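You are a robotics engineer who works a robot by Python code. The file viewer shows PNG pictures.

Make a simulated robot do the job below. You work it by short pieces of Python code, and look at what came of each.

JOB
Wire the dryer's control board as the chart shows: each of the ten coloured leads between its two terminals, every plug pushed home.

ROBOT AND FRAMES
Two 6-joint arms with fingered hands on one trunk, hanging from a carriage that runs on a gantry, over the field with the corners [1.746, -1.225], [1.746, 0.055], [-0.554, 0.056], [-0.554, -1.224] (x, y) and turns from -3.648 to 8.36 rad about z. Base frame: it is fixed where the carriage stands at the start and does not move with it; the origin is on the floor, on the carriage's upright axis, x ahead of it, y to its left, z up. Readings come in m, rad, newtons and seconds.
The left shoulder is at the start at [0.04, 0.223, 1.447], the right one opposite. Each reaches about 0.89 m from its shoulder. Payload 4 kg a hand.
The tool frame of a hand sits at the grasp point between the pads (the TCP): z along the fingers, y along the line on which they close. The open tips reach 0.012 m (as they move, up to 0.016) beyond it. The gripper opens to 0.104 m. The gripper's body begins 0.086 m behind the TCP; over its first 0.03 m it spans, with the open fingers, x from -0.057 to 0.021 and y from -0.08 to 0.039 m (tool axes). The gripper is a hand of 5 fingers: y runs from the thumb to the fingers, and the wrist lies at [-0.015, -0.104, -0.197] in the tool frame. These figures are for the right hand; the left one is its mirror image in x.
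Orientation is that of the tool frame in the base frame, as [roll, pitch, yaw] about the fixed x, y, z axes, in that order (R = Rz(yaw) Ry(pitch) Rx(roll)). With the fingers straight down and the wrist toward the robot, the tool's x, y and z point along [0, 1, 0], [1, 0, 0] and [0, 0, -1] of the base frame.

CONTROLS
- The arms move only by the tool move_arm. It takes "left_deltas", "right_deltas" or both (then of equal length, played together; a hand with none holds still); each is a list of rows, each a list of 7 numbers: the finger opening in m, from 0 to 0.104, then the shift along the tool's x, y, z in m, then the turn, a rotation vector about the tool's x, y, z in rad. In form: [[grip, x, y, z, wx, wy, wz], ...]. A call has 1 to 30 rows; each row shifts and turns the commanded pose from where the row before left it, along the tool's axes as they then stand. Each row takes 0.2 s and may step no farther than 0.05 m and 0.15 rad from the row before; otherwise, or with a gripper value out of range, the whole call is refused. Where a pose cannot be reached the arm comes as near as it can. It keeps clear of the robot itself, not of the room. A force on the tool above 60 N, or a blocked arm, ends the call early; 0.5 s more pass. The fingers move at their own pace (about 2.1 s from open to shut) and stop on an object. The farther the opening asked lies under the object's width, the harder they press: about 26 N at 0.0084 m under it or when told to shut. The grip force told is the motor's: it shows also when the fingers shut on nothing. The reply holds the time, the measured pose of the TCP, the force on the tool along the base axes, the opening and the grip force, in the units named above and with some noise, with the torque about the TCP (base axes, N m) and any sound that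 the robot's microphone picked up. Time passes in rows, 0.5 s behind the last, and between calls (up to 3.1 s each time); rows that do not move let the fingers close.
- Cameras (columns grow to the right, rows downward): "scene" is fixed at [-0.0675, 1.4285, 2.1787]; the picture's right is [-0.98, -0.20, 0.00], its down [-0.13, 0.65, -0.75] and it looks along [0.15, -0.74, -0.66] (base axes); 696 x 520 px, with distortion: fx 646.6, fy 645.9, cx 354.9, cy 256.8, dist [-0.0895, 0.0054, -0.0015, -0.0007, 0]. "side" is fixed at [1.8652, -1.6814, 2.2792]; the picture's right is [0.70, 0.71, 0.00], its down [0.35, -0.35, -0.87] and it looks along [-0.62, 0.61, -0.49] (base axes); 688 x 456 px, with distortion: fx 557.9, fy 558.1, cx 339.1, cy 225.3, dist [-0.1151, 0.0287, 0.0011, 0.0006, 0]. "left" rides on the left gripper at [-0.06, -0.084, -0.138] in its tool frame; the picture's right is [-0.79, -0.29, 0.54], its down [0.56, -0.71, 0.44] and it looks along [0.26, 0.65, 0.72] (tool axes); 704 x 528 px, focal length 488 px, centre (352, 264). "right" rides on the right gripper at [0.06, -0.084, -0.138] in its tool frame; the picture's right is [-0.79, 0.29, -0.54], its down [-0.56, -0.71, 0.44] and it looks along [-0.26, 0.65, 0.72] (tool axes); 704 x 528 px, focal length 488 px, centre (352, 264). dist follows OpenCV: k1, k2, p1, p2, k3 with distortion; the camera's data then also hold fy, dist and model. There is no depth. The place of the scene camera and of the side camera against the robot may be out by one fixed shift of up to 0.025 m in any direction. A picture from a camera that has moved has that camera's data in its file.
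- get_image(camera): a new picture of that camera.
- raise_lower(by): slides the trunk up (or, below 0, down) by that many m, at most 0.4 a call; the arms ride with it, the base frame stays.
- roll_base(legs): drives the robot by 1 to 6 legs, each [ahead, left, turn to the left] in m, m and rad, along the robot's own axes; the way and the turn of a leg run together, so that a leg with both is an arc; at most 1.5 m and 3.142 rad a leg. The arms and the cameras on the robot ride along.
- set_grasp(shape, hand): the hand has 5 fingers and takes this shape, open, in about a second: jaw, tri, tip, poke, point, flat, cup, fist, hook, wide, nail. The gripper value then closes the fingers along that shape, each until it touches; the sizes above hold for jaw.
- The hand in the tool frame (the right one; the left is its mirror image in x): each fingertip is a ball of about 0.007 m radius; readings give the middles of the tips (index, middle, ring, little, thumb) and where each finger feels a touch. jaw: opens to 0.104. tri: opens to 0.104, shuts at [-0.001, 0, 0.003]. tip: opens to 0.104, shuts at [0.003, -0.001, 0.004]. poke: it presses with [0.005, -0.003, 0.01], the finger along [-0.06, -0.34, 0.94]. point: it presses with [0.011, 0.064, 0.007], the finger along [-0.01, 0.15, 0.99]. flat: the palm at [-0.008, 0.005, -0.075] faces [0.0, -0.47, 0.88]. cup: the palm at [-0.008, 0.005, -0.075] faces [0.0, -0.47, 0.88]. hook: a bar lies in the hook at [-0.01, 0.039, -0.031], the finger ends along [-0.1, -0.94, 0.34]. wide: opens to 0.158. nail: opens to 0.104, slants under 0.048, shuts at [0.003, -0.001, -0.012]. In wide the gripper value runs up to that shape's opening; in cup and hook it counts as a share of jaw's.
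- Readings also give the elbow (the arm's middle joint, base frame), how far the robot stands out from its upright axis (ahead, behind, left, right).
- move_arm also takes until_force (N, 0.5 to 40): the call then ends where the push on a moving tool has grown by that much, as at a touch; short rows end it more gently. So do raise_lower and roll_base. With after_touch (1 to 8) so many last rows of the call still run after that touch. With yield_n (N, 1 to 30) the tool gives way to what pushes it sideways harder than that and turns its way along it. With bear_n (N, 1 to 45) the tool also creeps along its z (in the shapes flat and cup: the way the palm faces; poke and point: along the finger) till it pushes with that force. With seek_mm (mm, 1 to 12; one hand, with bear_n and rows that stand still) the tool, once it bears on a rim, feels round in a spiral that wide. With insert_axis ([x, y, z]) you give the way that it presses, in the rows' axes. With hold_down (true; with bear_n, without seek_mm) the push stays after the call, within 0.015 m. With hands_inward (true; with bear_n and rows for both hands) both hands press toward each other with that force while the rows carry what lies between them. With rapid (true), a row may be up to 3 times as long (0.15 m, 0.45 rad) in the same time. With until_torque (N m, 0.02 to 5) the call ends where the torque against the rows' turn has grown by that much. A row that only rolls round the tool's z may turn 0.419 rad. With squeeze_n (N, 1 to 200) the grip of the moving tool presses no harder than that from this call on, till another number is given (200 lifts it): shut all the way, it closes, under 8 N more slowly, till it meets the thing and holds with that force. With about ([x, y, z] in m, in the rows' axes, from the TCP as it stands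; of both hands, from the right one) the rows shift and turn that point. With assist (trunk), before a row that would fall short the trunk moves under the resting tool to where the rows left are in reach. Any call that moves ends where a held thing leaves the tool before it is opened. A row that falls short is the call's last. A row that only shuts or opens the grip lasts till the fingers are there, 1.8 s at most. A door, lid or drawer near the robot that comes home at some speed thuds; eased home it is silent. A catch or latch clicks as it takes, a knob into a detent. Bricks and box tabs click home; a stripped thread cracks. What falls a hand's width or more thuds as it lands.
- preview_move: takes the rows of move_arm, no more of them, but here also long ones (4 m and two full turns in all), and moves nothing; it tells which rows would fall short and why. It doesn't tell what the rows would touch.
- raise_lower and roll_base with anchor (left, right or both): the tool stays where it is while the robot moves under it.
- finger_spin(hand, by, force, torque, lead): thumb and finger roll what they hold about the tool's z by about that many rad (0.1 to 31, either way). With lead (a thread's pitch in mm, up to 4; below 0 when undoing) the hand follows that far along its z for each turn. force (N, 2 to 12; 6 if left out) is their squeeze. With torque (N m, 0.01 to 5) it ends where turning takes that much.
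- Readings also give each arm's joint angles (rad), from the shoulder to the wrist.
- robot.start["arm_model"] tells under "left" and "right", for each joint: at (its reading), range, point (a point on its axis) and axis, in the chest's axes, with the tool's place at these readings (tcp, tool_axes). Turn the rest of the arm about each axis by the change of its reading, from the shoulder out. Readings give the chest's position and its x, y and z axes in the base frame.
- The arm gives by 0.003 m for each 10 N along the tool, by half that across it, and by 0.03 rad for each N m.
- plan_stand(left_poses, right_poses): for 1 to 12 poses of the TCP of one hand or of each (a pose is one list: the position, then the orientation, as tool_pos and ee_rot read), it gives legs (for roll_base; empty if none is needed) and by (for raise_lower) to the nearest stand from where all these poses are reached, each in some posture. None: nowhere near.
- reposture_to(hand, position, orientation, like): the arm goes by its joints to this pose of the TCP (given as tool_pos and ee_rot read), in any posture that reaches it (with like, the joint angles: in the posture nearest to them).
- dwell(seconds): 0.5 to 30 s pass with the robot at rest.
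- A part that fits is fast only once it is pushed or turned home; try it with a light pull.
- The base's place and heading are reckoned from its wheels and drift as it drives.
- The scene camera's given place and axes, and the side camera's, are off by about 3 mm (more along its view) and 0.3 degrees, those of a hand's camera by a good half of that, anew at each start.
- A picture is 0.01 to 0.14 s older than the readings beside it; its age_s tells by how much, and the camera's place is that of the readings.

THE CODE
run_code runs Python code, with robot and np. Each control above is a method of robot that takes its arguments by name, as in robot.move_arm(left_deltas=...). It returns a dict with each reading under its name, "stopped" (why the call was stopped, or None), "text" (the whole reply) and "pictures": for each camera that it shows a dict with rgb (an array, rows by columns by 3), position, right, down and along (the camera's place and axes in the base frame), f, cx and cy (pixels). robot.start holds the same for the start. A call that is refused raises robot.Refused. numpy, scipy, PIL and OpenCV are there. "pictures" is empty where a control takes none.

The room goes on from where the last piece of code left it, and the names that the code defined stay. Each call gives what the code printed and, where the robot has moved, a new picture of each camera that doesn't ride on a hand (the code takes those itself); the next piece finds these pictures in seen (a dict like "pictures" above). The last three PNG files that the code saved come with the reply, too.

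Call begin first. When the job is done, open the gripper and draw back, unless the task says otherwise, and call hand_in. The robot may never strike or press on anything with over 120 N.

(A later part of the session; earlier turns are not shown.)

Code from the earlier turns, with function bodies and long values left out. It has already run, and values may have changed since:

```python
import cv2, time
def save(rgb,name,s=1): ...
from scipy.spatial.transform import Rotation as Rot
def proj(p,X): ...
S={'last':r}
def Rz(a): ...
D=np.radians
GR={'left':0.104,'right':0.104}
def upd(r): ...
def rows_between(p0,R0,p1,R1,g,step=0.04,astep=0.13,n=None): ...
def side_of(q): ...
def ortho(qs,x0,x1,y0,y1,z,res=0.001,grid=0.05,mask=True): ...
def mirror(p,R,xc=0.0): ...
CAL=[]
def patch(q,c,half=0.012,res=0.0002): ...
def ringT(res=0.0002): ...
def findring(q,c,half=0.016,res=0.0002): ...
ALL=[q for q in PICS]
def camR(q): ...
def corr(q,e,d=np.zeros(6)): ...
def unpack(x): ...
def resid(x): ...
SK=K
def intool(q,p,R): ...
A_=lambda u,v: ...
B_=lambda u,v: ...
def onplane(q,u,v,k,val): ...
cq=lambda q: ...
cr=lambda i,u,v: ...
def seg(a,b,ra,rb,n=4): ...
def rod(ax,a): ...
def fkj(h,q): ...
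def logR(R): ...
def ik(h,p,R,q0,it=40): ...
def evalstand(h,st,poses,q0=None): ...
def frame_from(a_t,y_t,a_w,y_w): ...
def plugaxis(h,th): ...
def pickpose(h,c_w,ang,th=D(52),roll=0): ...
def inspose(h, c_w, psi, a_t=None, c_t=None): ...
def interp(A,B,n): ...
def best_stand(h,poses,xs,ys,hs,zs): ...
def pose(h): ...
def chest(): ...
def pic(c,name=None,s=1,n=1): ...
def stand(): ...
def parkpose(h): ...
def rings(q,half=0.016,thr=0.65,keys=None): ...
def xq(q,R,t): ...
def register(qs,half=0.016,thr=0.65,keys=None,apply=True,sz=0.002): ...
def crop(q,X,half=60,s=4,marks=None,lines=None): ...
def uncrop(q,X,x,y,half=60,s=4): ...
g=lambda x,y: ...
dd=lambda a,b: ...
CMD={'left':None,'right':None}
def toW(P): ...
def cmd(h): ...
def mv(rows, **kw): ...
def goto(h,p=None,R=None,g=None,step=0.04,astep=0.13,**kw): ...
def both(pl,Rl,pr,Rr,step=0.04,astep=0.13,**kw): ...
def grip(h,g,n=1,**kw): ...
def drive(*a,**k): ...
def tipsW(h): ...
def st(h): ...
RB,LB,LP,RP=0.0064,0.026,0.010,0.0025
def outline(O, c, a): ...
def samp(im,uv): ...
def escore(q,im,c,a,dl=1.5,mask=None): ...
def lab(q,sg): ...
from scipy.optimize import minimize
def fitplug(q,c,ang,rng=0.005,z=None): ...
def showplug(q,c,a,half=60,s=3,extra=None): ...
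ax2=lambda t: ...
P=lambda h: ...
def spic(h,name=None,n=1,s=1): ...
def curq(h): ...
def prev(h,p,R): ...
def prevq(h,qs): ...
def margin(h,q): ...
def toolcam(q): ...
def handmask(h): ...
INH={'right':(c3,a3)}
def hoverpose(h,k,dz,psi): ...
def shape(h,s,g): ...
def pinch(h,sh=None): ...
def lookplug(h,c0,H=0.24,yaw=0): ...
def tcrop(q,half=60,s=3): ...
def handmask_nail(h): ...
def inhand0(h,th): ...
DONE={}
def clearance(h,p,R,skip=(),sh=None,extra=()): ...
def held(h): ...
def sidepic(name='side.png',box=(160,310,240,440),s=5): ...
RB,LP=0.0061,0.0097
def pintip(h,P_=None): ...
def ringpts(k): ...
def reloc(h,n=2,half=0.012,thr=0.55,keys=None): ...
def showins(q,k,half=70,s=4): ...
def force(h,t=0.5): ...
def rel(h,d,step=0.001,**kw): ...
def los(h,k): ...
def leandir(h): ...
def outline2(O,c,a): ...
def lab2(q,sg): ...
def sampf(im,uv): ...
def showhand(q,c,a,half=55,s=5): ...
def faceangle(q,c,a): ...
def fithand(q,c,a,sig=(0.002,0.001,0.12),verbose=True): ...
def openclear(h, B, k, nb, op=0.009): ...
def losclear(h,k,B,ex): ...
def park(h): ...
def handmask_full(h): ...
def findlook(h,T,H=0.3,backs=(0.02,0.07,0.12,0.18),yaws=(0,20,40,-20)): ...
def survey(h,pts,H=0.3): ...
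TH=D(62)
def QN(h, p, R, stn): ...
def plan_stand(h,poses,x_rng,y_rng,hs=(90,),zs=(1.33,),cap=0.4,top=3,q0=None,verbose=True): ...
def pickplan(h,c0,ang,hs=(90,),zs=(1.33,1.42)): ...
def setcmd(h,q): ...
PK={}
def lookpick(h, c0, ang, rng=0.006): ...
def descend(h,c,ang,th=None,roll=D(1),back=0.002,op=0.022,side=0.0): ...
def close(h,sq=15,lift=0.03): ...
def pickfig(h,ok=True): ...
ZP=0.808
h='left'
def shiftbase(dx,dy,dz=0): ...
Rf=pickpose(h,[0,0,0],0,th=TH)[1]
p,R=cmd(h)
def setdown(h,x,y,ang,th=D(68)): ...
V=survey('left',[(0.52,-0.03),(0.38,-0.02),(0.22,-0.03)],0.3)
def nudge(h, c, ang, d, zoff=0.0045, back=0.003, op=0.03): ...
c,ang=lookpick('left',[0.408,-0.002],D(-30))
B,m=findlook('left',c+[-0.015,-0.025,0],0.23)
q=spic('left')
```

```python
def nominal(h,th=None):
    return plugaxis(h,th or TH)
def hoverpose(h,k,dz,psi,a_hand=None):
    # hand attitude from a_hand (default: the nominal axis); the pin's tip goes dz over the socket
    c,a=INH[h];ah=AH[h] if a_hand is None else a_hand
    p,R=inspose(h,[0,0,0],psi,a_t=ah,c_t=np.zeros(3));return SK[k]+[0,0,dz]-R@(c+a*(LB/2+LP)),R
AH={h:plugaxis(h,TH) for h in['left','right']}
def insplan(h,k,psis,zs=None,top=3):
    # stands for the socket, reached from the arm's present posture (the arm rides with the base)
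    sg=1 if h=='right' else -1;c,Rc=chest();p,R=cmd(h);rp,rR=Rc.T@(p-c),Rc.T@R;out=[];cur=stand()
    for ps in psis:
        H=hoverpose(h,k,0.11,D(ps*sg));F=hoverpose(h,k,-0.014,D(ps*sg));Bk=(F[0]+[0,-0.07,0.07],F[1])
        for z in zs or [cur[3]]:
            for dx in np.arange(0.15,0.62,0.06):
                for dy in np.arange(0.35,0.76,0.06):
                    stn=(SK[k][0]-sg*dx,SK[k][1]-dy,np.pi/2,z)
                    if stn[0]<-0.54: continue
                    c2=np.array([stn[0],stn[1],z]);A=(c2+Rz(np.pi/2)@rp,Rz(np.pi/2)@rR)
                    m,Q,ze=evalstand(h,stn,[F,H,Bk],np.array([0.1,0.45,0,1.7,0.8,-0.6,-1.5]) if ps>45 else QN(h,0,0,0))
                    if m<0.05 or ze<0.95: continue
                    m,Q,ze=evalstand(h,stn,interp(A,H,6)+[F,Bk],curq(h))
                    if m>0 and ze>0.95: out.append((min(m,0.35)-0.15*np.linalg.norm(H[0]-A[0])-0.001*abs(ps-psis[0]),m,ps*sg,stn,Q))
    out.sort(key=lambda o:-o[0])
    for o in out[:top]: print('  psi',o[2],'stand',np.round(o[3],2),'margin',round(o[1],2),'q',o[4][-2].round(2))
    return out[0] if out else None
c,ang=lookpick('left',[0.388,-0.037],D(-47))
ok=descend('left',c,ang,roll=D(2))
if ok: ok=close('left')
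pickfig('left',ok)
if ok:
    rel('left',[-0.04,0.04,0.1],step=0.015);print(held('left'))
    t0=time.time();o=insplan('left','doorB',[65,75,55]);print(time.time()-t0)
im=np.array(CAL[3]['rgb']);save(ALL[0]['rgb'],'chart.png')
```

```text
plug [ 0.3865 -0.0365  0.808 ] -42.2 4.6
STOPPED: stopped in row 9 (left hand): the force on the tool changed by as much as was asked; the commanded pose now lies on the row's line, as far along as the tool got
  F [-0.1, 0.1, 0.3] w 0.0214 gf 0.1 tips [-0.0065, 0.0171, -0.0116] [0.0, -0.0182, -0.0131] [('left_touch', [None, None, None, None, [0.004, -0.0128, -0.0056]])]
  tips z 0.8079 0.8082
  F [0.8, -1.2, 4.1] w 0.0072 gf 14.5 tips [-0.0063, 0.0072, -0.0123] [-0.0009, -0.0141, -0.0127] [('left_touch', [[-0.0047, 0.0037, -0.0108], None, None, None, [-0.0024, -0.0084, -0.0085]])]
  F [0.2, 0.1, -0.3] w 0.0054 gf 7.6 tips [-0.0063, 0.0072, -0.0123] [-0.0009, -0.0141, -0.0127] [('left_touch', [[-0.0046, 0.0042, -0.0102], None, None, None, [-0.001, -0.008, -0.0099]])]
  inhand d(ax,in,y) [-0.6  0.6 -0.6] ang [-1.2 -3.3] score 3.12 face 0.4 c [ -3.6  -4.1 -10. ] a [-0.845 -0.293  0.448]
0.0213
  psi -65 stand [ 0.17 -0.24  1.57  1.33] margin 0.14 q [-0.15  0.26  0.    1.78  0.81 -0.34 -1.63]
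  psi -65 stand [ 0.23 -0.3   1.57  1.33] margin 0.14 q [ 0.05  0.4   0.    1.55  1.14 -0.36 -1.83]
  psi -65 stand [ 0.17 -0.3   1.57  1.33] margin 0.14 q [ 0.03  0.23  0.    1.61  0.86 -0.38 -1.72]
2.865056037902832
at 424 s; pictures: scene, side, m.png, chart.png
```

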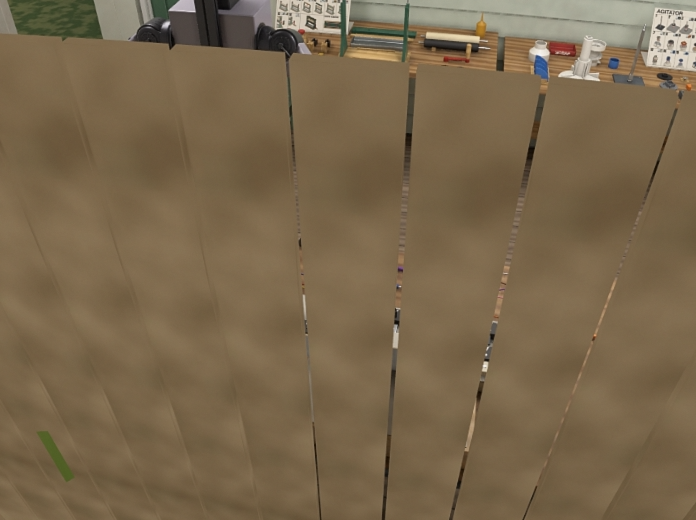

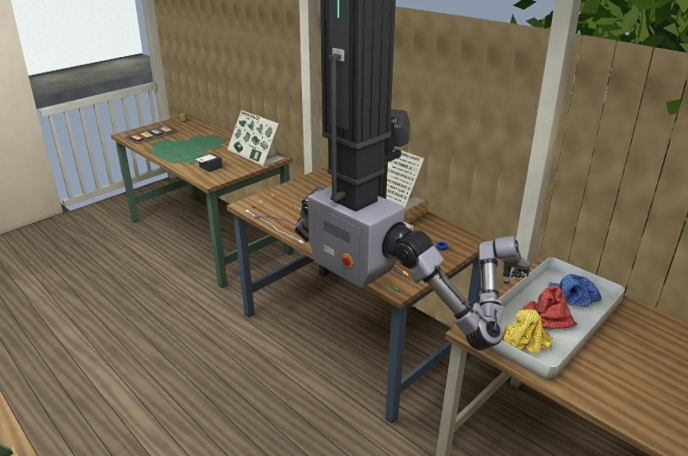

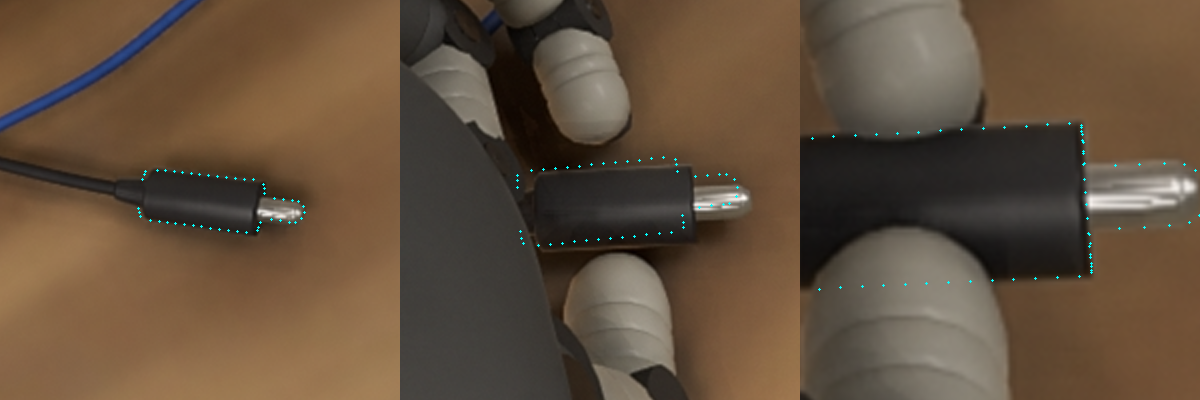

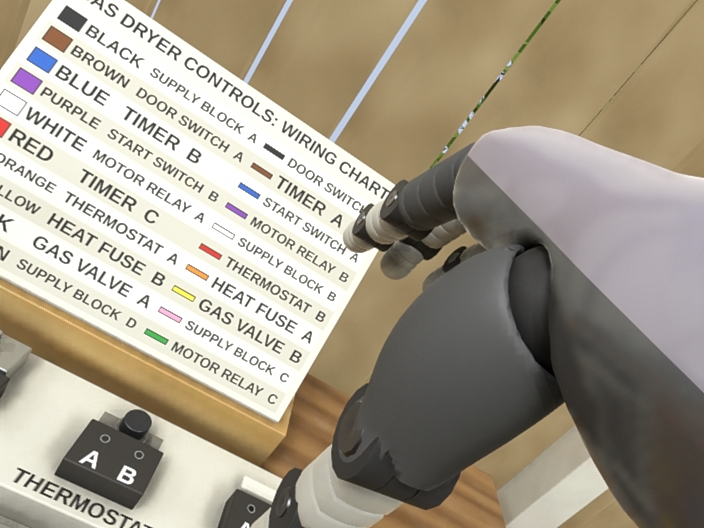

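```python
def relpose(h):
    c,Rc=chest();p,R=cmd(h);return Rc.T@(p-c),Rc.T@R
def gorel(h,P_,**kw):
    c,Rc=chest();return goto(h,c+Rc@P_[0],Rc@P_[1],**kw)
def isheld(h): return 0.017<held(h)<0.027
def carry(h,k,psi,stn,pre=0.25,via=None,dz=0.11):
    H=hoverpose(h,k,dz,D(psi));c2=np.array([stn[0],stn[1],stn[3]]);Rc=Rz(stn[2]);Hr=(Rc.T@(H[0]-c2),Rc.T@H[1])
    s0=stand();s1=np.array(stn)
    if pre>0:
        s=s0+(s1-s0)*pre;drive(s[0],s[1],s[2],z=max(s0[3],s[3]))
        if not isheld(h): print('LOST');return False
    c,Rc=chest();t=prev(h,c+Rc@Hr[0],Rc@Hr[1])
    if 'every' not in t: print(t);return False
    gorel(h,Hr,step=0.02,astep=0.09);print('  turned at',pose(h)[0],curq(h))
    if not isheld(h): print('LOST');return False
    for v in (via or []): drive(s1[0]+v[0],s1[1]+v[1],s1[2])
    drive(*s1)
    if not isheld(h): print('LOST');return False
    return True
def align(h,k,psi):
    goto(h,*hoverpose(h,k,0.07,D(psi)),step=0.015)
    q=reloc(h,half=0.02,keys=[n for n in SK if n not in DONE]);INH[h]=fithand(q,*INH[h]);PK['qa']=q
    return q
ok=carry('left','doorB',-65,(0.23,-0.30,np.pi/2,1.33))
if ok:
    q=align('left','doorB',-65);st('left')
    save(np.hstack([q['rgb'],cv2.resize(showhand(q,*INH['left'],66,4),(528,528))]),'m.png')
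```

```text
turned at [0.2234 0.1439 1.0025] [ 0.023  0.497  0.     1.873  0.686 -0.532 -1.223]
register ['doorA', 'doorB', 'timerA'] corr mm/mrad [-1.2  2.1 -0.1 -5.3] maxres 0.27
  reloc vs cmd mm [-1.1 -2.  -0.4] [-4. -5. -1.]
  inhand d(ax,in,y) [-0.2  0.6  0.1] ang [-1.7 -1.4] score 3.48 face 2.8 c [-3.2 -3.9 -9.6] a [-0.85  -0.319  0.42 ]
  F [0.0, 0.1, 0.1] w 0.0058 gf 6.8 tips [-0.0063, 0.0072, -0.0123] [0.0011, -0.0127, -0.0129] [('left_touch', [[-0.0034, 0.0042, -0.0118], None, None, None, [-0.0008, -0.0078, -0.0089]])]
at 436 s; pictures: scene, side, m.png
```

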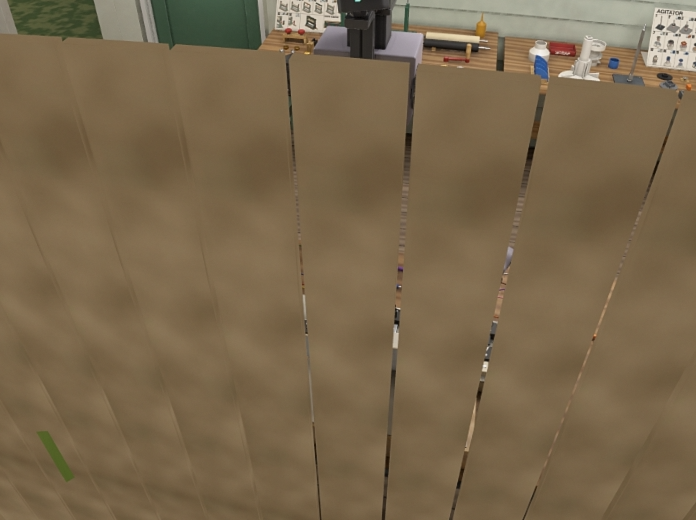

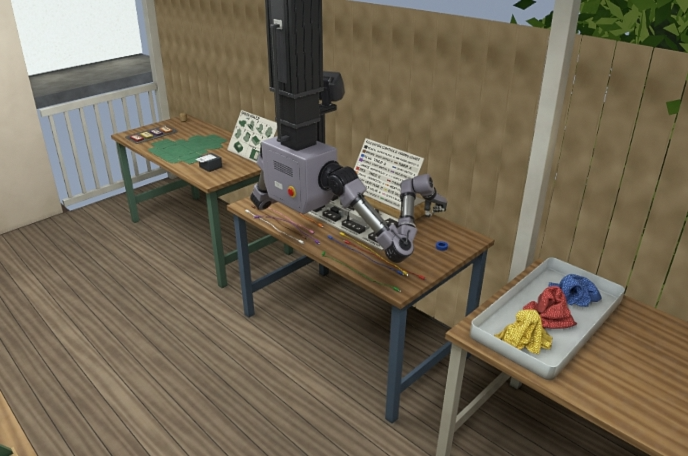

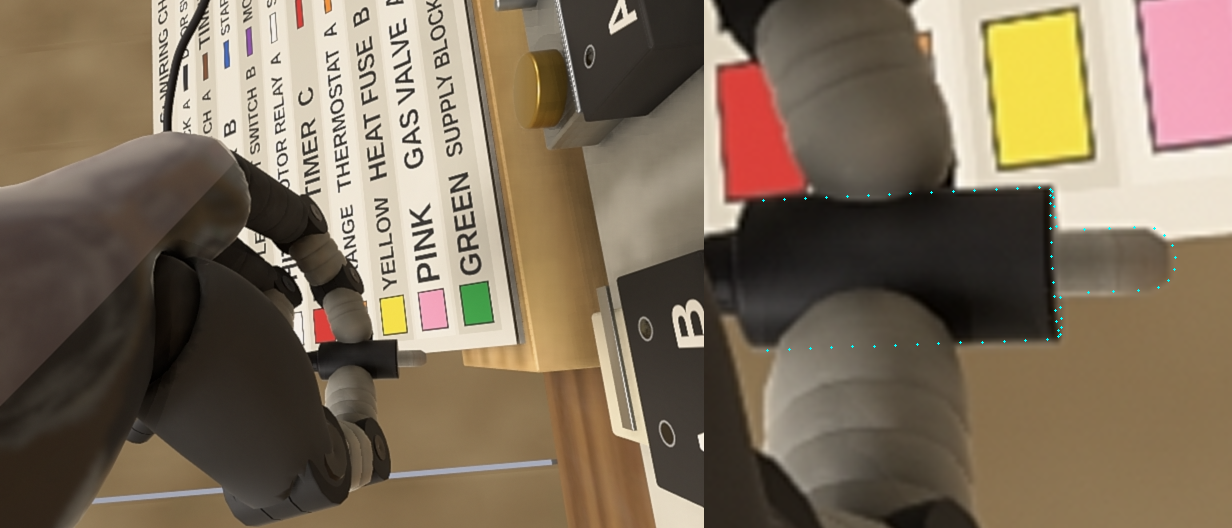

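```python
_W_PIN=[14,15,16,31,32,33]+list(range(58,65))
def fitbody(q,c,a):
    global outline2
    o2=outline2
    def o3(O,c,a):
        P,N,W,f=o2(O,c,a);W=W.copy();W[_W_PIN]=0;return P,N,W,f
    outline2=o3
    try: return fithand(q,c,a,sig=(0.002,0.0006,0.1),verbose=False)
    finally: outline2=o2
def freekeys(): return [n for n in SK if n not in DONE]
def zoomins(q,k,half=50,s=3):
    im=crop(q,SK[k]+[0,0,0.007],half,s,marks=[(SK[k]+np.array([[0,0,0]]),(255,0,0))])
    return np.ascontiguousarray(np.rot90(im,1 if q['hand']=='right' else -1))
def seat(h,k,psi,du=0.0,dw=0.0,first=0.03):
    ps=D(psi)
    print('  clearance',min(clearance(h,*hoverpose(h,k,-0.013,ps)).items(),key=lambda x:x[1][0] if x[0]!='tips' else 99))
    if first: goto(h,*hoverpose(h,k,first,ps),step=0.012);reloc(h,keys=freekeys())
    goto(h,*hoverpose(h,k,0.013,ps),step=0.008);q=reloc(h,keys=freekeys(),half=0.011);INH[h]=fithand(q,*INH[h])
    u,w=los(h,k);off=du*u+dw*w
    B=hoverpose(h,k,0.003,ps);goto(h,B[0]+off,B[1],step=0.004);F0=force(h);q1=pic(h)
    B=hoverpose(h,k,-0.0025,ps);goto(h,B[0]+off,B[1],step=0.001,until_force=5);F=force(h)-F0;q2=pic(h,n=2)
    PK.update(F0=F0,u=u,w=w,k=k,psi=psi,seat=[q,q1,q2],zcmd=-0.0025)
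    c,a=fitbody(q2,*INH[h]);aw=q2['tool'][1]@a
    print('  seat force u,w,z',np.round([F@u,F@w,F[2]],1),'tilt u,w deg',np.degrees([aw@u,aw@w]).round(1),'slip',round((c-INH[h][0])@a*1e3,1),'tip',(pintip(h)-SK[k])*1e3)
    save(np.hstack([showhand(q,*INH[h],50,4),zoomins(q1,k,40,5),zoomins(q2,k,40,5)]),'m.png')
    return F
F=seat('left','doorB',-65)
```

```text
clearance ('thumb', (-1, 'door'))
register ['doorA', 'doorB', 'timerA'] corr mm/mrad [-1.4  0.6 -0.1 -1.3] maxres 0.14
  reloc vs cmd mm [1.4 0.3 0.1] [1. 4. 0.]
register ['doorA'] corr mm/mrad [0.2 0.8 0.7 0. ] maxres 0.01
  reloc vs cmd mm [-0.7  1.8 -0.4] [ 2.  6. -0.]
  inhand d(ax,in,y) [-0.1  0.6  0.4] ang [ 0.7 -0.4] score 3.6 face 2.4 c [-3.1 -3.5 -9.1] a [-0.842 -0.326  0.431]
  seat force u,w,z [ 1.  -0.3  1.9] tilt u,w deg [-1.1  5.1] slip -0.5 tip [ 0.6097  0.7957 -1.0357]
at 442 s; pictures: scene, side, m.png
```

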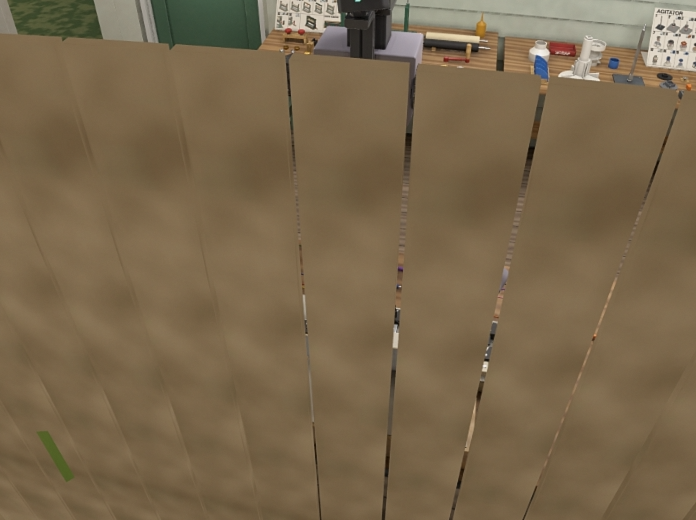

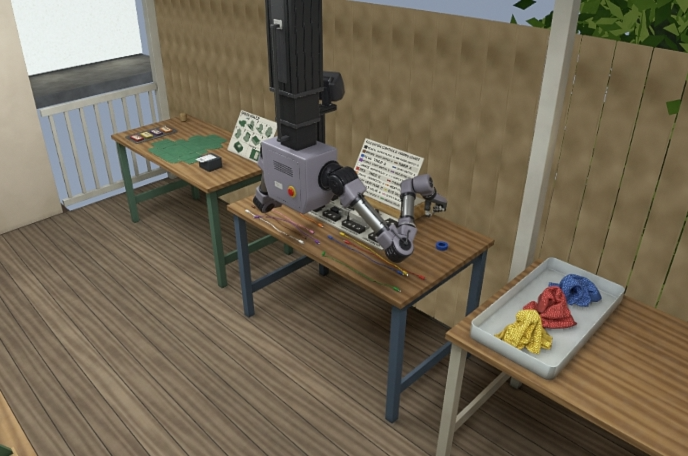

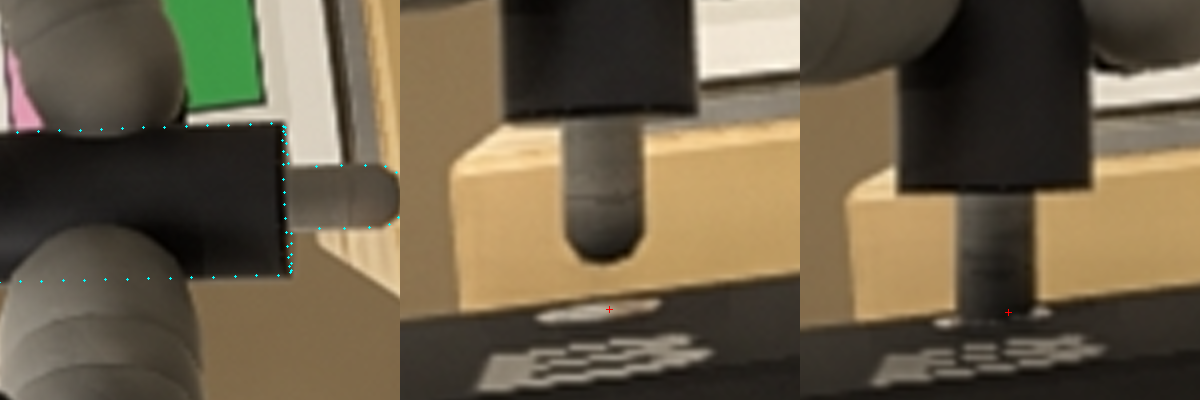

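```python
def push(h,fmax=16,nmax=16,zmin=-0.024):
    k,u,w,F0=PK['k'],PK['u'],PK['w'],PK['F0'];ims=[];c,a=INH[h];log=[]
    F=force(h)-F0;q=pic(h);Fz=F[2];through=False;zprev=None
    for i in range(nmax):
        d=np.zeros(3);tl=''
        depth=-(pose(h)[0]+pose(h)[1]@(c+a*(LB/2+LP))-SK[k])[2]
        if depth<0.0055 and not through:
            c,a=fitbody(q,c,a);aw=q['tool'][1]@a;t=np.array([aw[0],aw[1],0])*0.023*0.6;n=np.linalg.norm(t)
            d+=t*min(1,0.0013/max(n,1e-9));tl=' tilt %.0f,%.0f'%tuple(np.degrees([aw@u,aw@w]))
            if n>0.0016 and Fz>3.5 and i<5: dz=0.0004
            else: dz=0.0015
            d+=np.array([F[0],F[1],0])*0.00012
        else:
            through=True;dz=0.0015;d+=np.array([F[0],F[1],0])*0.0003
        d+=np.array([0,0,-dz])-0.25*dz*u
        rel(h,d);PK['zcmd']-=dz
        F=force(h)-F0;Fz=F[2];q=pic(h);ims.append(q)
        log.append('z%.1f d%.1f F(%.1f,%.1f,%.1f) g%.0f%s'%(PK['zcmd']*1e3,depth*1e3,F@u,F@w,Fz,S['last'][h+'_grasp_force'],tl))
        if Fz>fmax or not isheld(h) or PK['zcmd']<zmin or np.hypot(F[0],F[1])>6: break
    print('\n'.join(log));st(h)
    sel=ims[-1::-max(1,len(ims)//3)][:3][::-1]
    save(np.hstack([zoomins(x,k,50,4) for x in sel]),'m.png')
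    return Fz
push('left')
```

```text
goto err left [0.0015 0.0027 0.0048] 0.009265074932374332
goto err left [0.0017 0.003  0.0059] 0.009265074932374332
z-4.0 d1.1 F(1.4,-0.9,3.1) g15 tilt -1,5
z-5.5 d2.7 F(2.1,-2.4,5.0) g15 tilt -2,4
z-7.0 d2.3 F(2.0,-2.8,5.2) g15 tilt -1,4
z-8.5 d2.4 F(1.7,-3.0,6.4) g15 tilt -1,3
z-10.0 d3.6 F(2.7,-3.6,8.4) g15 tilt -1,2
z-11.5 d3.1 F(2.1,-2.8,8.4) g15 tilt -1,2
z-13.0 d3.1 F(2.6,-3.7,9.1) g15 tilt -1,2
z-14.5 d4.9 F(1.6,-3.0,12.0) g15 tilt 2,3
z-16.0 d5.6 F(0.6,-1.1,9.5) g15
z-17.5 d8.8 F(1.4,-1.9,9.5) g15
z-19.0 d9.5 F(1.4,-0.8,12.4) g16
z-20.5 d9.5 F(-0.1,-0.8,14.4) g15
z-22.0 d9.6 F(0.5,-0.4,15.3) g15
z-23.5 d10.7 F(0.3,-0.9,16.8) g15
  F [0.9, 0.8, 16.1] w 0.005 gf 14.8 tips [-0.0063, 0.0072, -0.0123] [0.0053, -0.011, -0.0138] [('left_touch', [[-0.0043, 0.0036, -0.0075], None, None, None, [0.0028, -0.0057, -0.0096]])]
at 460 s; pictures: scene, side, m.png
```

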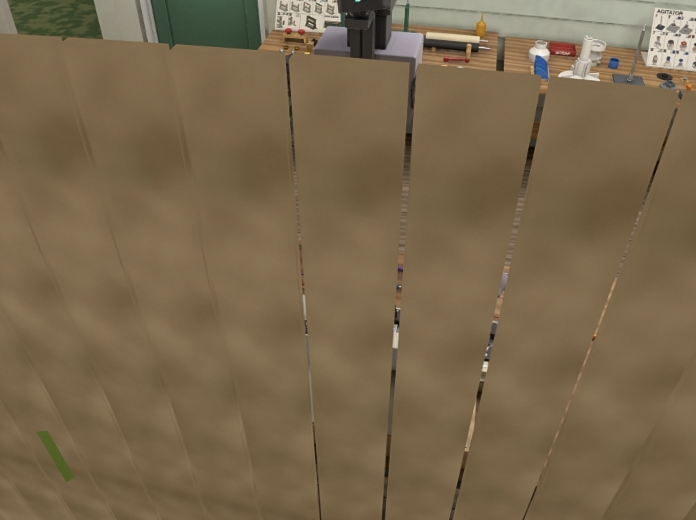

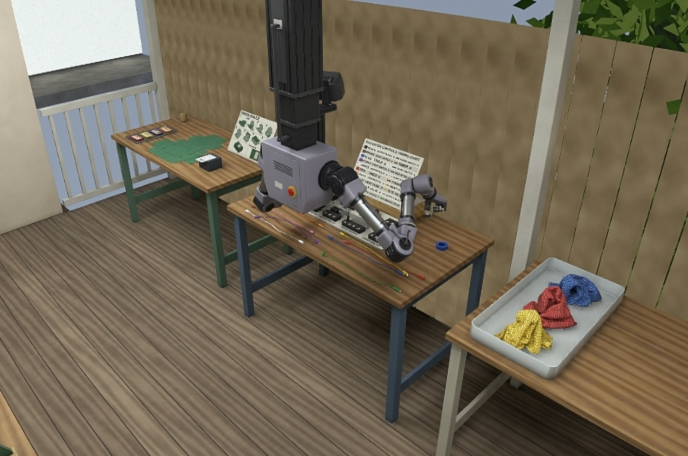

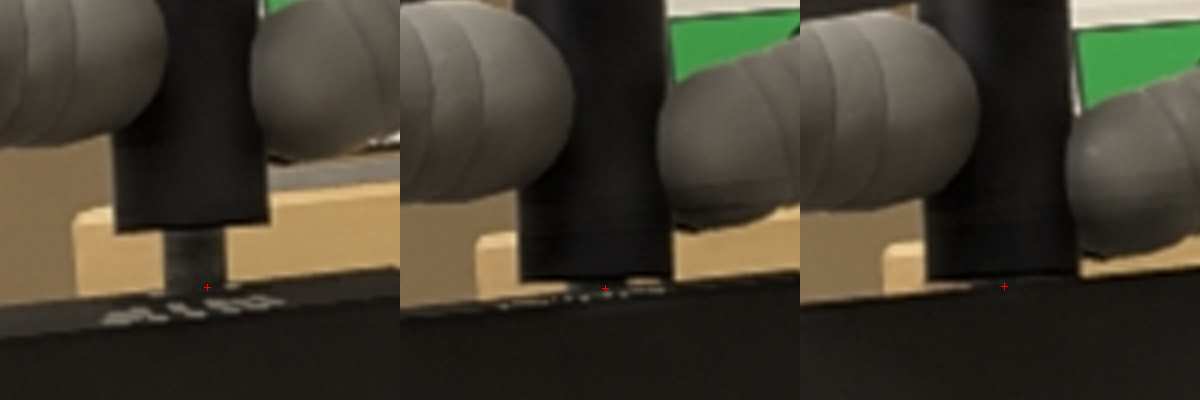

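```python
def release(h,op=0.021,up=0.006):
    F0=PK['F0']
    for i in range(4):
        F=force(h)-F0
        if F[2]<3.5: break
        rel(h,[0,0,min(0.005,(F[2]-1.5)*0.0005)]+np.array([F[0],F[1],0])*0.0002,step=0.002)
    grip(h,op,2);q=spic(h,n=2);st(h);return q
q=release('left');rel('left',[0,0,0.005],step=0.003);q2=spic('left',n=2)
save(np.hstack([zoomins(x,'doorB',50,6) for x in (q,q2)]),'m.png')
```

```text
F [0.1, -0.7, 1.6] w 0.0214 gf 0.0 tips [-0.0067, 0.0173, -0.0109] [0.0001, -0.0191, -0.0129] [('left_touch', [None, None, None, None, [-0.0047, -0.0413, -0.0148]])]
at 467 s; pictures: scene, side, m.png
```

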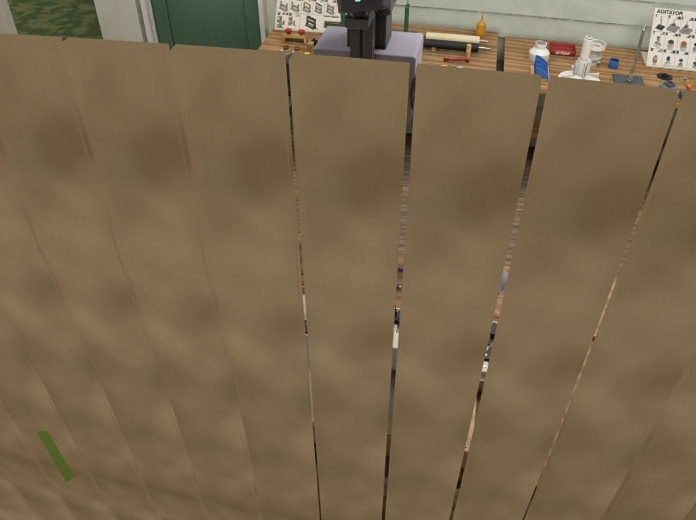

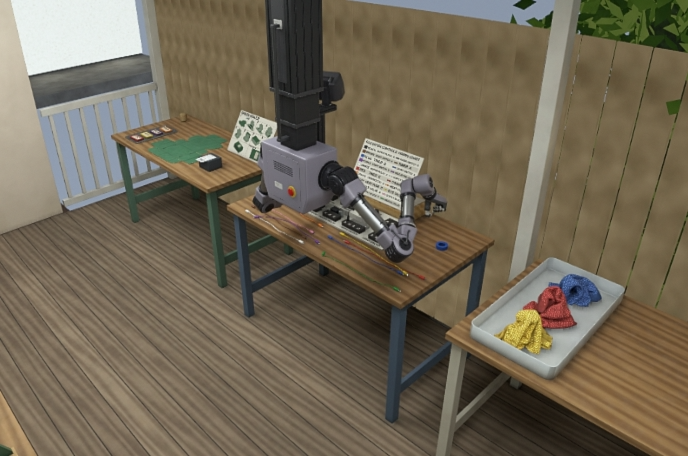

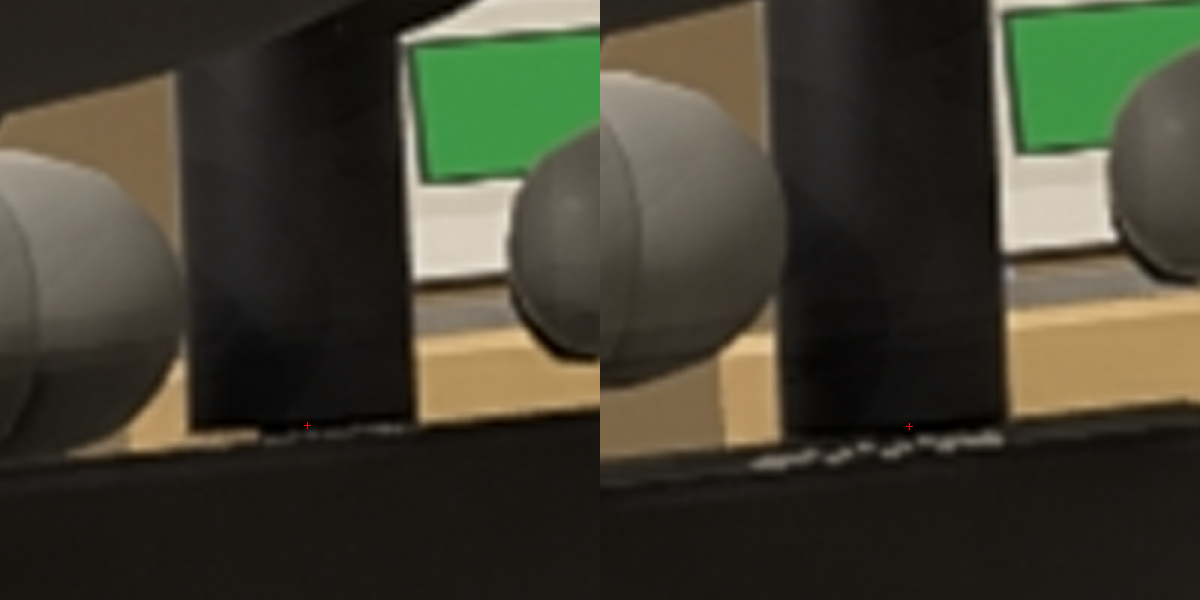

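```python
def pinchW(h):
    a,b=tipsW(h);return (a+b)/2
def repress(h,tw=0.0,tu=0.0,zp=0.019,fmax=16):
    k,u,w=PK['k'],PK['u'],PK['w']
    rel(h,[0,0,SK[k][2]+zp-pinchW(h)[2]],step=0.003);F0=force(h);PK['F0']=F0
    grip(h,0.0,7,squeeze_n=18);F=force(h)-F0;log=['shut F(%.1f,%.1f,%.1f) g%.0f'%(F@u,F@w,F[2],S['last'][h+'_grasp_force'])]
    rel(h,np.array([F[0],F[1],0])*0.0003+(tw*w+tu*u)*zp)
    for i in range(9):
        rel(h,np.array([0,0,-0.002])-0.0005*u);F=force(h)-F0;log.append('F(%.1f,%.1f,%.1f) g%.0f'%(F@u,F@w,F[2],S['last'][h+'_grasp_force']))
        if F[2]>fmax or not isheld(h): break
    print(' '.join(log));st(h);return pic(h)
def goto(h,p=None,R=None,g=None,step=0.04,astep=0.13,**kw):
    p0,R0_=cmd(h)
    p=p0 if p is None else np.array(p,float);R=R0_ if R is None else R
    if g is not None: GR[h]=g
    rows=rows_between(p0,R0_,p,R,GR[h],step,astep)
    for i in range(0,len(rows),30):
        r=mv({h:rows[i:i+30]},**kw)
        if CMD[h] is None: break
    p1,R1=pose(h);e=np.linalg.norm(p1-p);ea=Rot.from_matrix(R1.T@R).magnitude()
    if not r['stopped'] and (e>0.012 or ea>0.04): print('goto err',h,p1-p,ea)
    return r
def mv(rows,**kw):
    for h in rows: cmd(h)
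    r=upd(robot.move_arm(**{h+'_deltas':v for h,v in rows.items()},**kw))
    for h,v in rows.items():
        p,R=CMD[h]
        for w in v: p=p+R@np.array(w[1:4]);R=R@Rot.from_rotvec(w[4:7]).as_matrix()
        CMD[h]=(p,R);GR[h]=v[-1][0]
        if r['stopped'] or 'out of reach' in r['text'] or any(k in kw for k in('bear_n','yield_n','seek_mm','about','assist')) or np.linalg.norm(p-r[h+'_tool_pos'])>0.015: CMD[h]=None
    return r
qp=repress('left',tw=D(5))
q=release('left')
rel('left',[0,0,SK['doorB'][2]+0.013-pinchW('left')[2]],step=0.003,until_force=2);q2=spic('left',n=2)
save(np.hstack([zoomins(x,'doorB',40,5) for x in (qp,q,q2)]),'m.png')
```

```text
shut F(-1.4,0.3,0.1) g18 F(-1.1,-2.4,2.3) g18 F(-0.5,-3.1,5.9) g18 F(-1.6,-1.7,9.1) g18 F(-1.7,-3.0,9.1) g18 F(-1.2,-3.2,11.9) g18 F(0.9,-3.3,12.1) g18 F(0.4,-1.2,13.2) g18 F(-1.2,-2.9,13.1) g18 F(0.3,-1.8,13.6) g18
  F [1.7, 1.0, 13.5] w 0.0061 gf 17.6 tips [-0.0072, 0.0095, -0.0116] [0.0001, -0.0119, -0.0133] [('left_touch', [[-0.0016, 0.0044, -0.0053], None, None, None, [-0.0037, -0.0084, -0.0044]])]
  F [-0.2, 0.0, 1.1] w 0.0218 gf 0.1 tips [-0.007, 0.0158, -0.012] [-0.0004, -0.0201, -0.0138] [('left_touch', [None, None, None, None, [-0.0054, -0.0428, -0.0147]])]
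at 491 s; pictures: scene, side, m.png
```

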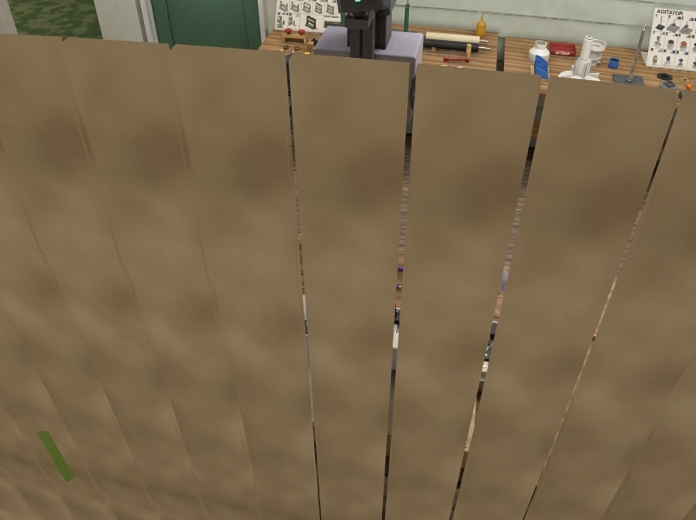

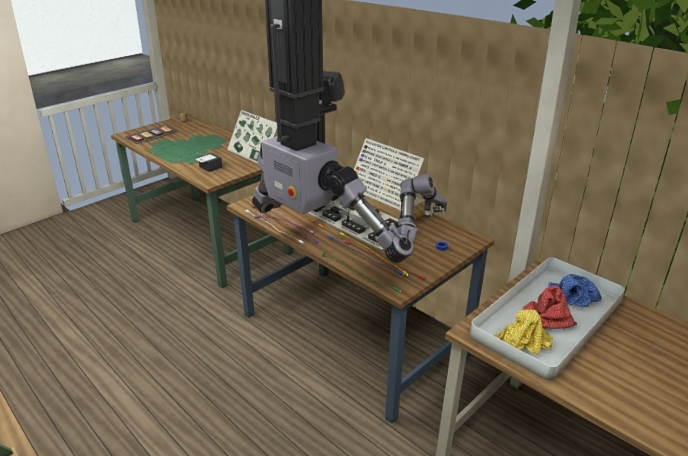

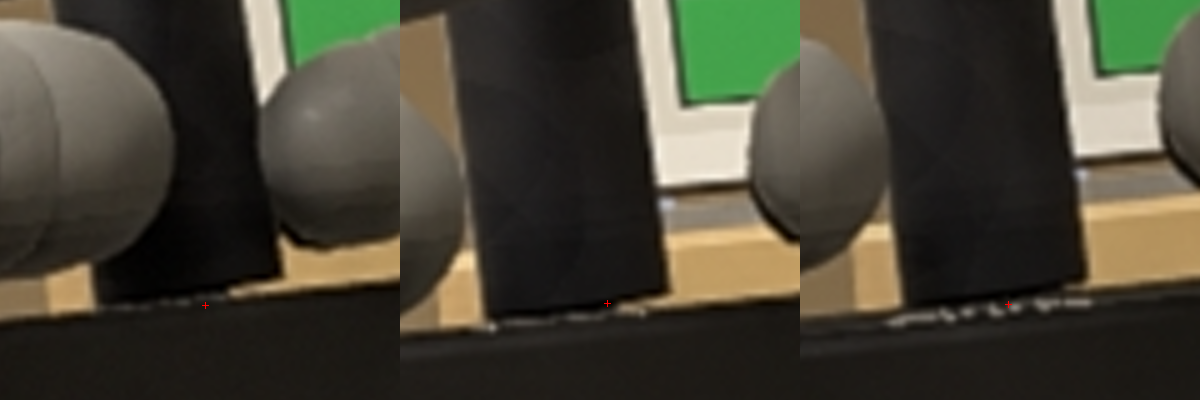

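```python
DONE['doorB']='black'
def retreat(h):
    rel(h,leandir(h)*0.022+[0,0,0.012],step=0.008,until_force=4)
    rel(h,leandir(h)*0.04+[0,0,0.06],step=0.015,until_force=4)
def outline3(O,base,up):
    # a standing plug: sides, lower near rim, upper rim
    c=base+up*LB/2;v=c-O;v/=np.linalg.norm(v);n=np.cross(up,v);n/=np.linalg.norm(n);m=np.cross(n,up);P=[];N=[]
    for s in(1,-1):
        for t in np.linspace(0.002,0.024,12): P.append(base+up*t+s*RB*n);N.append(s*n)
    for ph in np.linspace(-1.2,1.2,9): P.append(base+RB*(np.sin(ph)*n-np.cos(ph)*m));N.append(up)
    sg=1 if (O-base-up*LB)@up>0 else -1
    for ph in [-1.25,-1.05,-0.85,0.85,1.05,1.25]: P.append(base+up*LB+RB*(np.sin(ph)*n+sg*np.cos(ph)*m));N.append(up)
    return np.array(P),np.array(N)
def fitstand(qs,k,verbose=True):
    ims=[(lab2(q,1.2),lab2(q,0.5)) for q in qs]
    def bu(v): up=np.array([v[3]/20,v[4]/20,1]);return SK[k]+v[:3]/1e3,up/np.linalg.norm(up)
    def f(v,j,dl):
        b,up=bu(v);s=0
        for q,I in zip(qs,ims):
            P,N=outline3(q['position'],b,up);uv=proj(q,P);n=proj(q,P+N*1e-4)-uv;n/=np.linalg.norm(n,axis=1)[:,None]
            x=sampf(I[j],np.vstack([uv+dl*n,uv-dl*n]));s+=np.log(np.linalg.norm(x[:len(P)]-x[len(P):],axis=1)+3).mean()
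        return -s+0.02*((v[0]/0.5)**2+(v[1]/0.5)**2+((v[2]-0.3)/1.0)**2+(v[3]/2)**2+(v[4]/2)**2)
    best=None
    for x0 in [np.array([0,0,0.3,a,b]) for a,b in[(0,0),(1.5,0),(-1.5,0),(0,1.5),(0,-1.5)]]:
        for j,dl,s in[(0,1.8,0.6),(1,0.8,0.3)]:
            o=minimize(f,x0,args=(j,dl),method='Nelder-Mead',options=dict(initial_simplex=np.vstack([x0,x0+s*np.eye(5)]),xatol=0.03,fatol=1e-3));x0=o.x
        if best is None or o.fun<best.fun: best=o
    if verbose: print(' ',k,'base mm',best.x[:3].round(1),'lean x,y deg',np.degrees(best.x[3:]/20).round(1),round(-best.fun/len(qs),2))
    return bu(best.x)
def showstand(q,k,b,up,half=55,s=4):
    X=SK[k]+[0,0,0.014];im=crop(q,X,half,s);u,v=np.round(proj(q,X)[0]).astype(int)
    for x in (proj(q,outline3(q['position'],b,up)[0])-[u-half,v-half])*s+(s-1)/2: cv2.circle(im,tuple(np.round(x).astype(int)),1,(0,255,255),-1)
    return im
retreat('left')
qa=reloc('left',keys=freekeys());
p,R=cmd('left');goto('left',p+[0,0,0.06],R,step=0.02,until_force=4)
B,m=findlook('left',SK['doorB']+[0.05,-0.03,0],0.22,backs=(0.1,0.15));print(prev('left',*B));goto('left',*B)
qb=reloc('left',keys=freekeys())
b,up=fitstand([qa,qb],'doorB')
save(np.hstack([showstand(x,'doorB',b,up) for x in(qa,qb)]),'m.png');save(np.hstack([qa['rgb'],qb['rgb']]),'left.png')
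```

```text
register ['doorA', 'timerA', 'timerB', 'timerC'] corr mm/mrad [ 0.6 -2.  -1.   1.9] maxres 0.11
  reloc vs cmd mm [1.5 1.  0.7] [ 1. -1. -1.]
every row is in reach
register ['doorA', 'timerA', 'timerB', 'timerC', 'startB'] corr mm/mrad [ 2.1 -1.1 -0.2  2.9] maxres 0.16
  reloc vs cmd mm [-2.4  1.4  0.9] [2. 2. 2.]
  doorB base mm [-0.2 -0.2 -0.2] lean x,y deg [-2.2 -1.8] 3.1
at 502 s; pictures: scene, side, m.png, left.png
```

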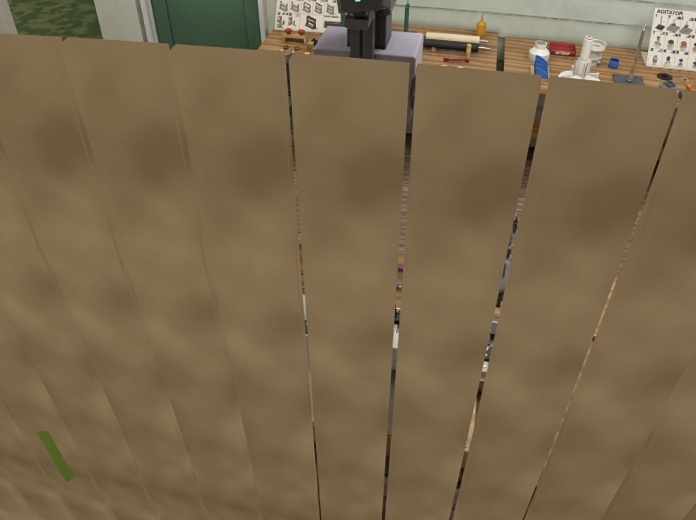

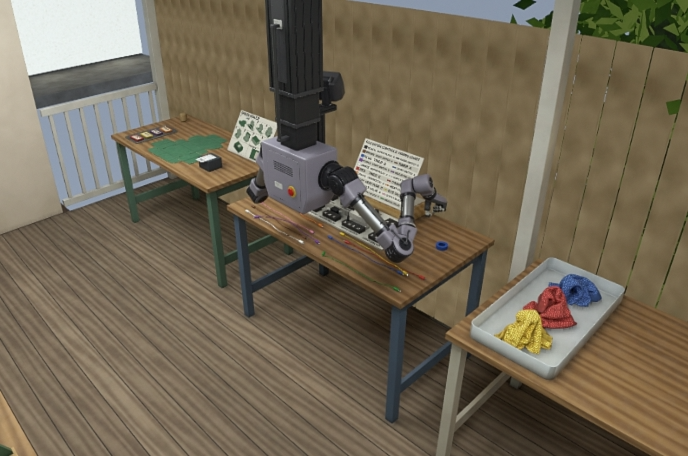

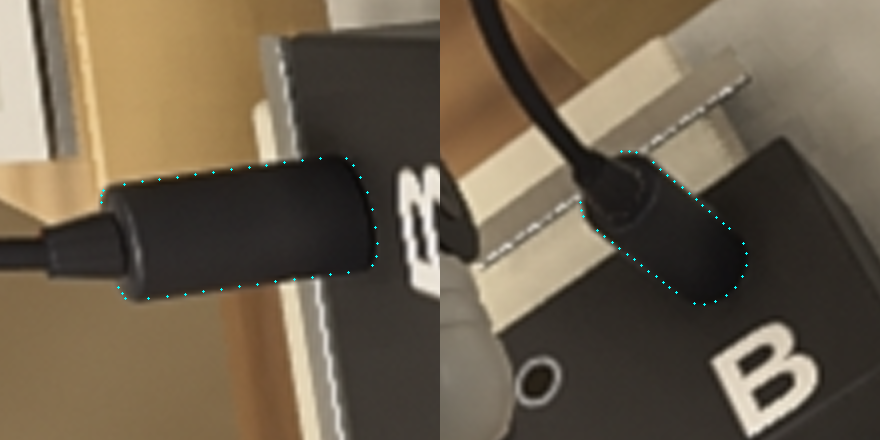

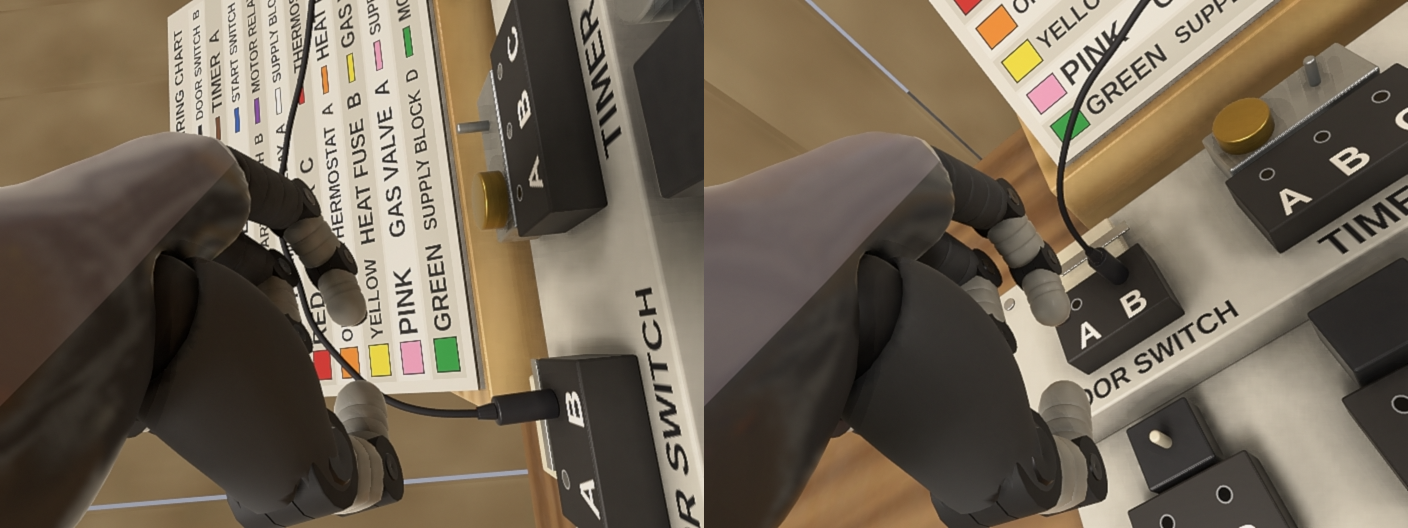

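```python
rel('left',[0,-0.12,0.03],step=0.02,until_force=4)
B,m=findlook('left',[-0.05,0.2,0.9],0.27,backs=(0.25,0.3));print(m,B[0],prev('left',*B));goto('left',*B)
qa=spic('left')
park('left');print(drive(0.1,-0.62))
B,m=findlook('left',[-0.05,0.2,0.9],0.3,backs=(0.1,0.15));print(m,B[0],prev('left',*B))
sidepic(box=(150,290,260,440),s=5)
save(qa['rgb'],'left.png')
```

```text
> left hand out of reach, approached as far as the arm can: row 6 (row 6: the arm can't take that pose from this posture; short by 0.016 m and 0.0 rad)
goto err left [ 0.0053  0.0343 -0.0091] 0.00782415452778278
-9 [-0.1123  0.0586  1.0505] left hand would fall short: row 1, 2 (row 1: the arm can't take that pose from this posture; short by 0.054 m and 0.07 rad; the last pose is in reach with the trunk moved by 0.1 m; with assist the robot looks for a place from which the rows are in reach)
  > left hand out of reach, approached as far as the arm can: row 1 (row 1: the arm can't take that pose from this posture; short by 0.036 m and 0.052 rad)
goto err left [-0.0577  0.0514 -0.0746] 0.1449974591207218
  > left hand out of reach, approached as far as the arm can: row 1 (row 1: the arm can't take that pose from this posture; short by 0.024 m and 0.0 rad)
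goto err left [ 0.0013  0.001  -0.0224] 0.0067082004293239055
[ 0.1011 -0.6239  1.5634  1.3313]
-0.19284148539980972 [-0.1116  0.1209  1.055 ] every row is in reach
at 513 s; pictures: scene, side, side.png, left.png
```

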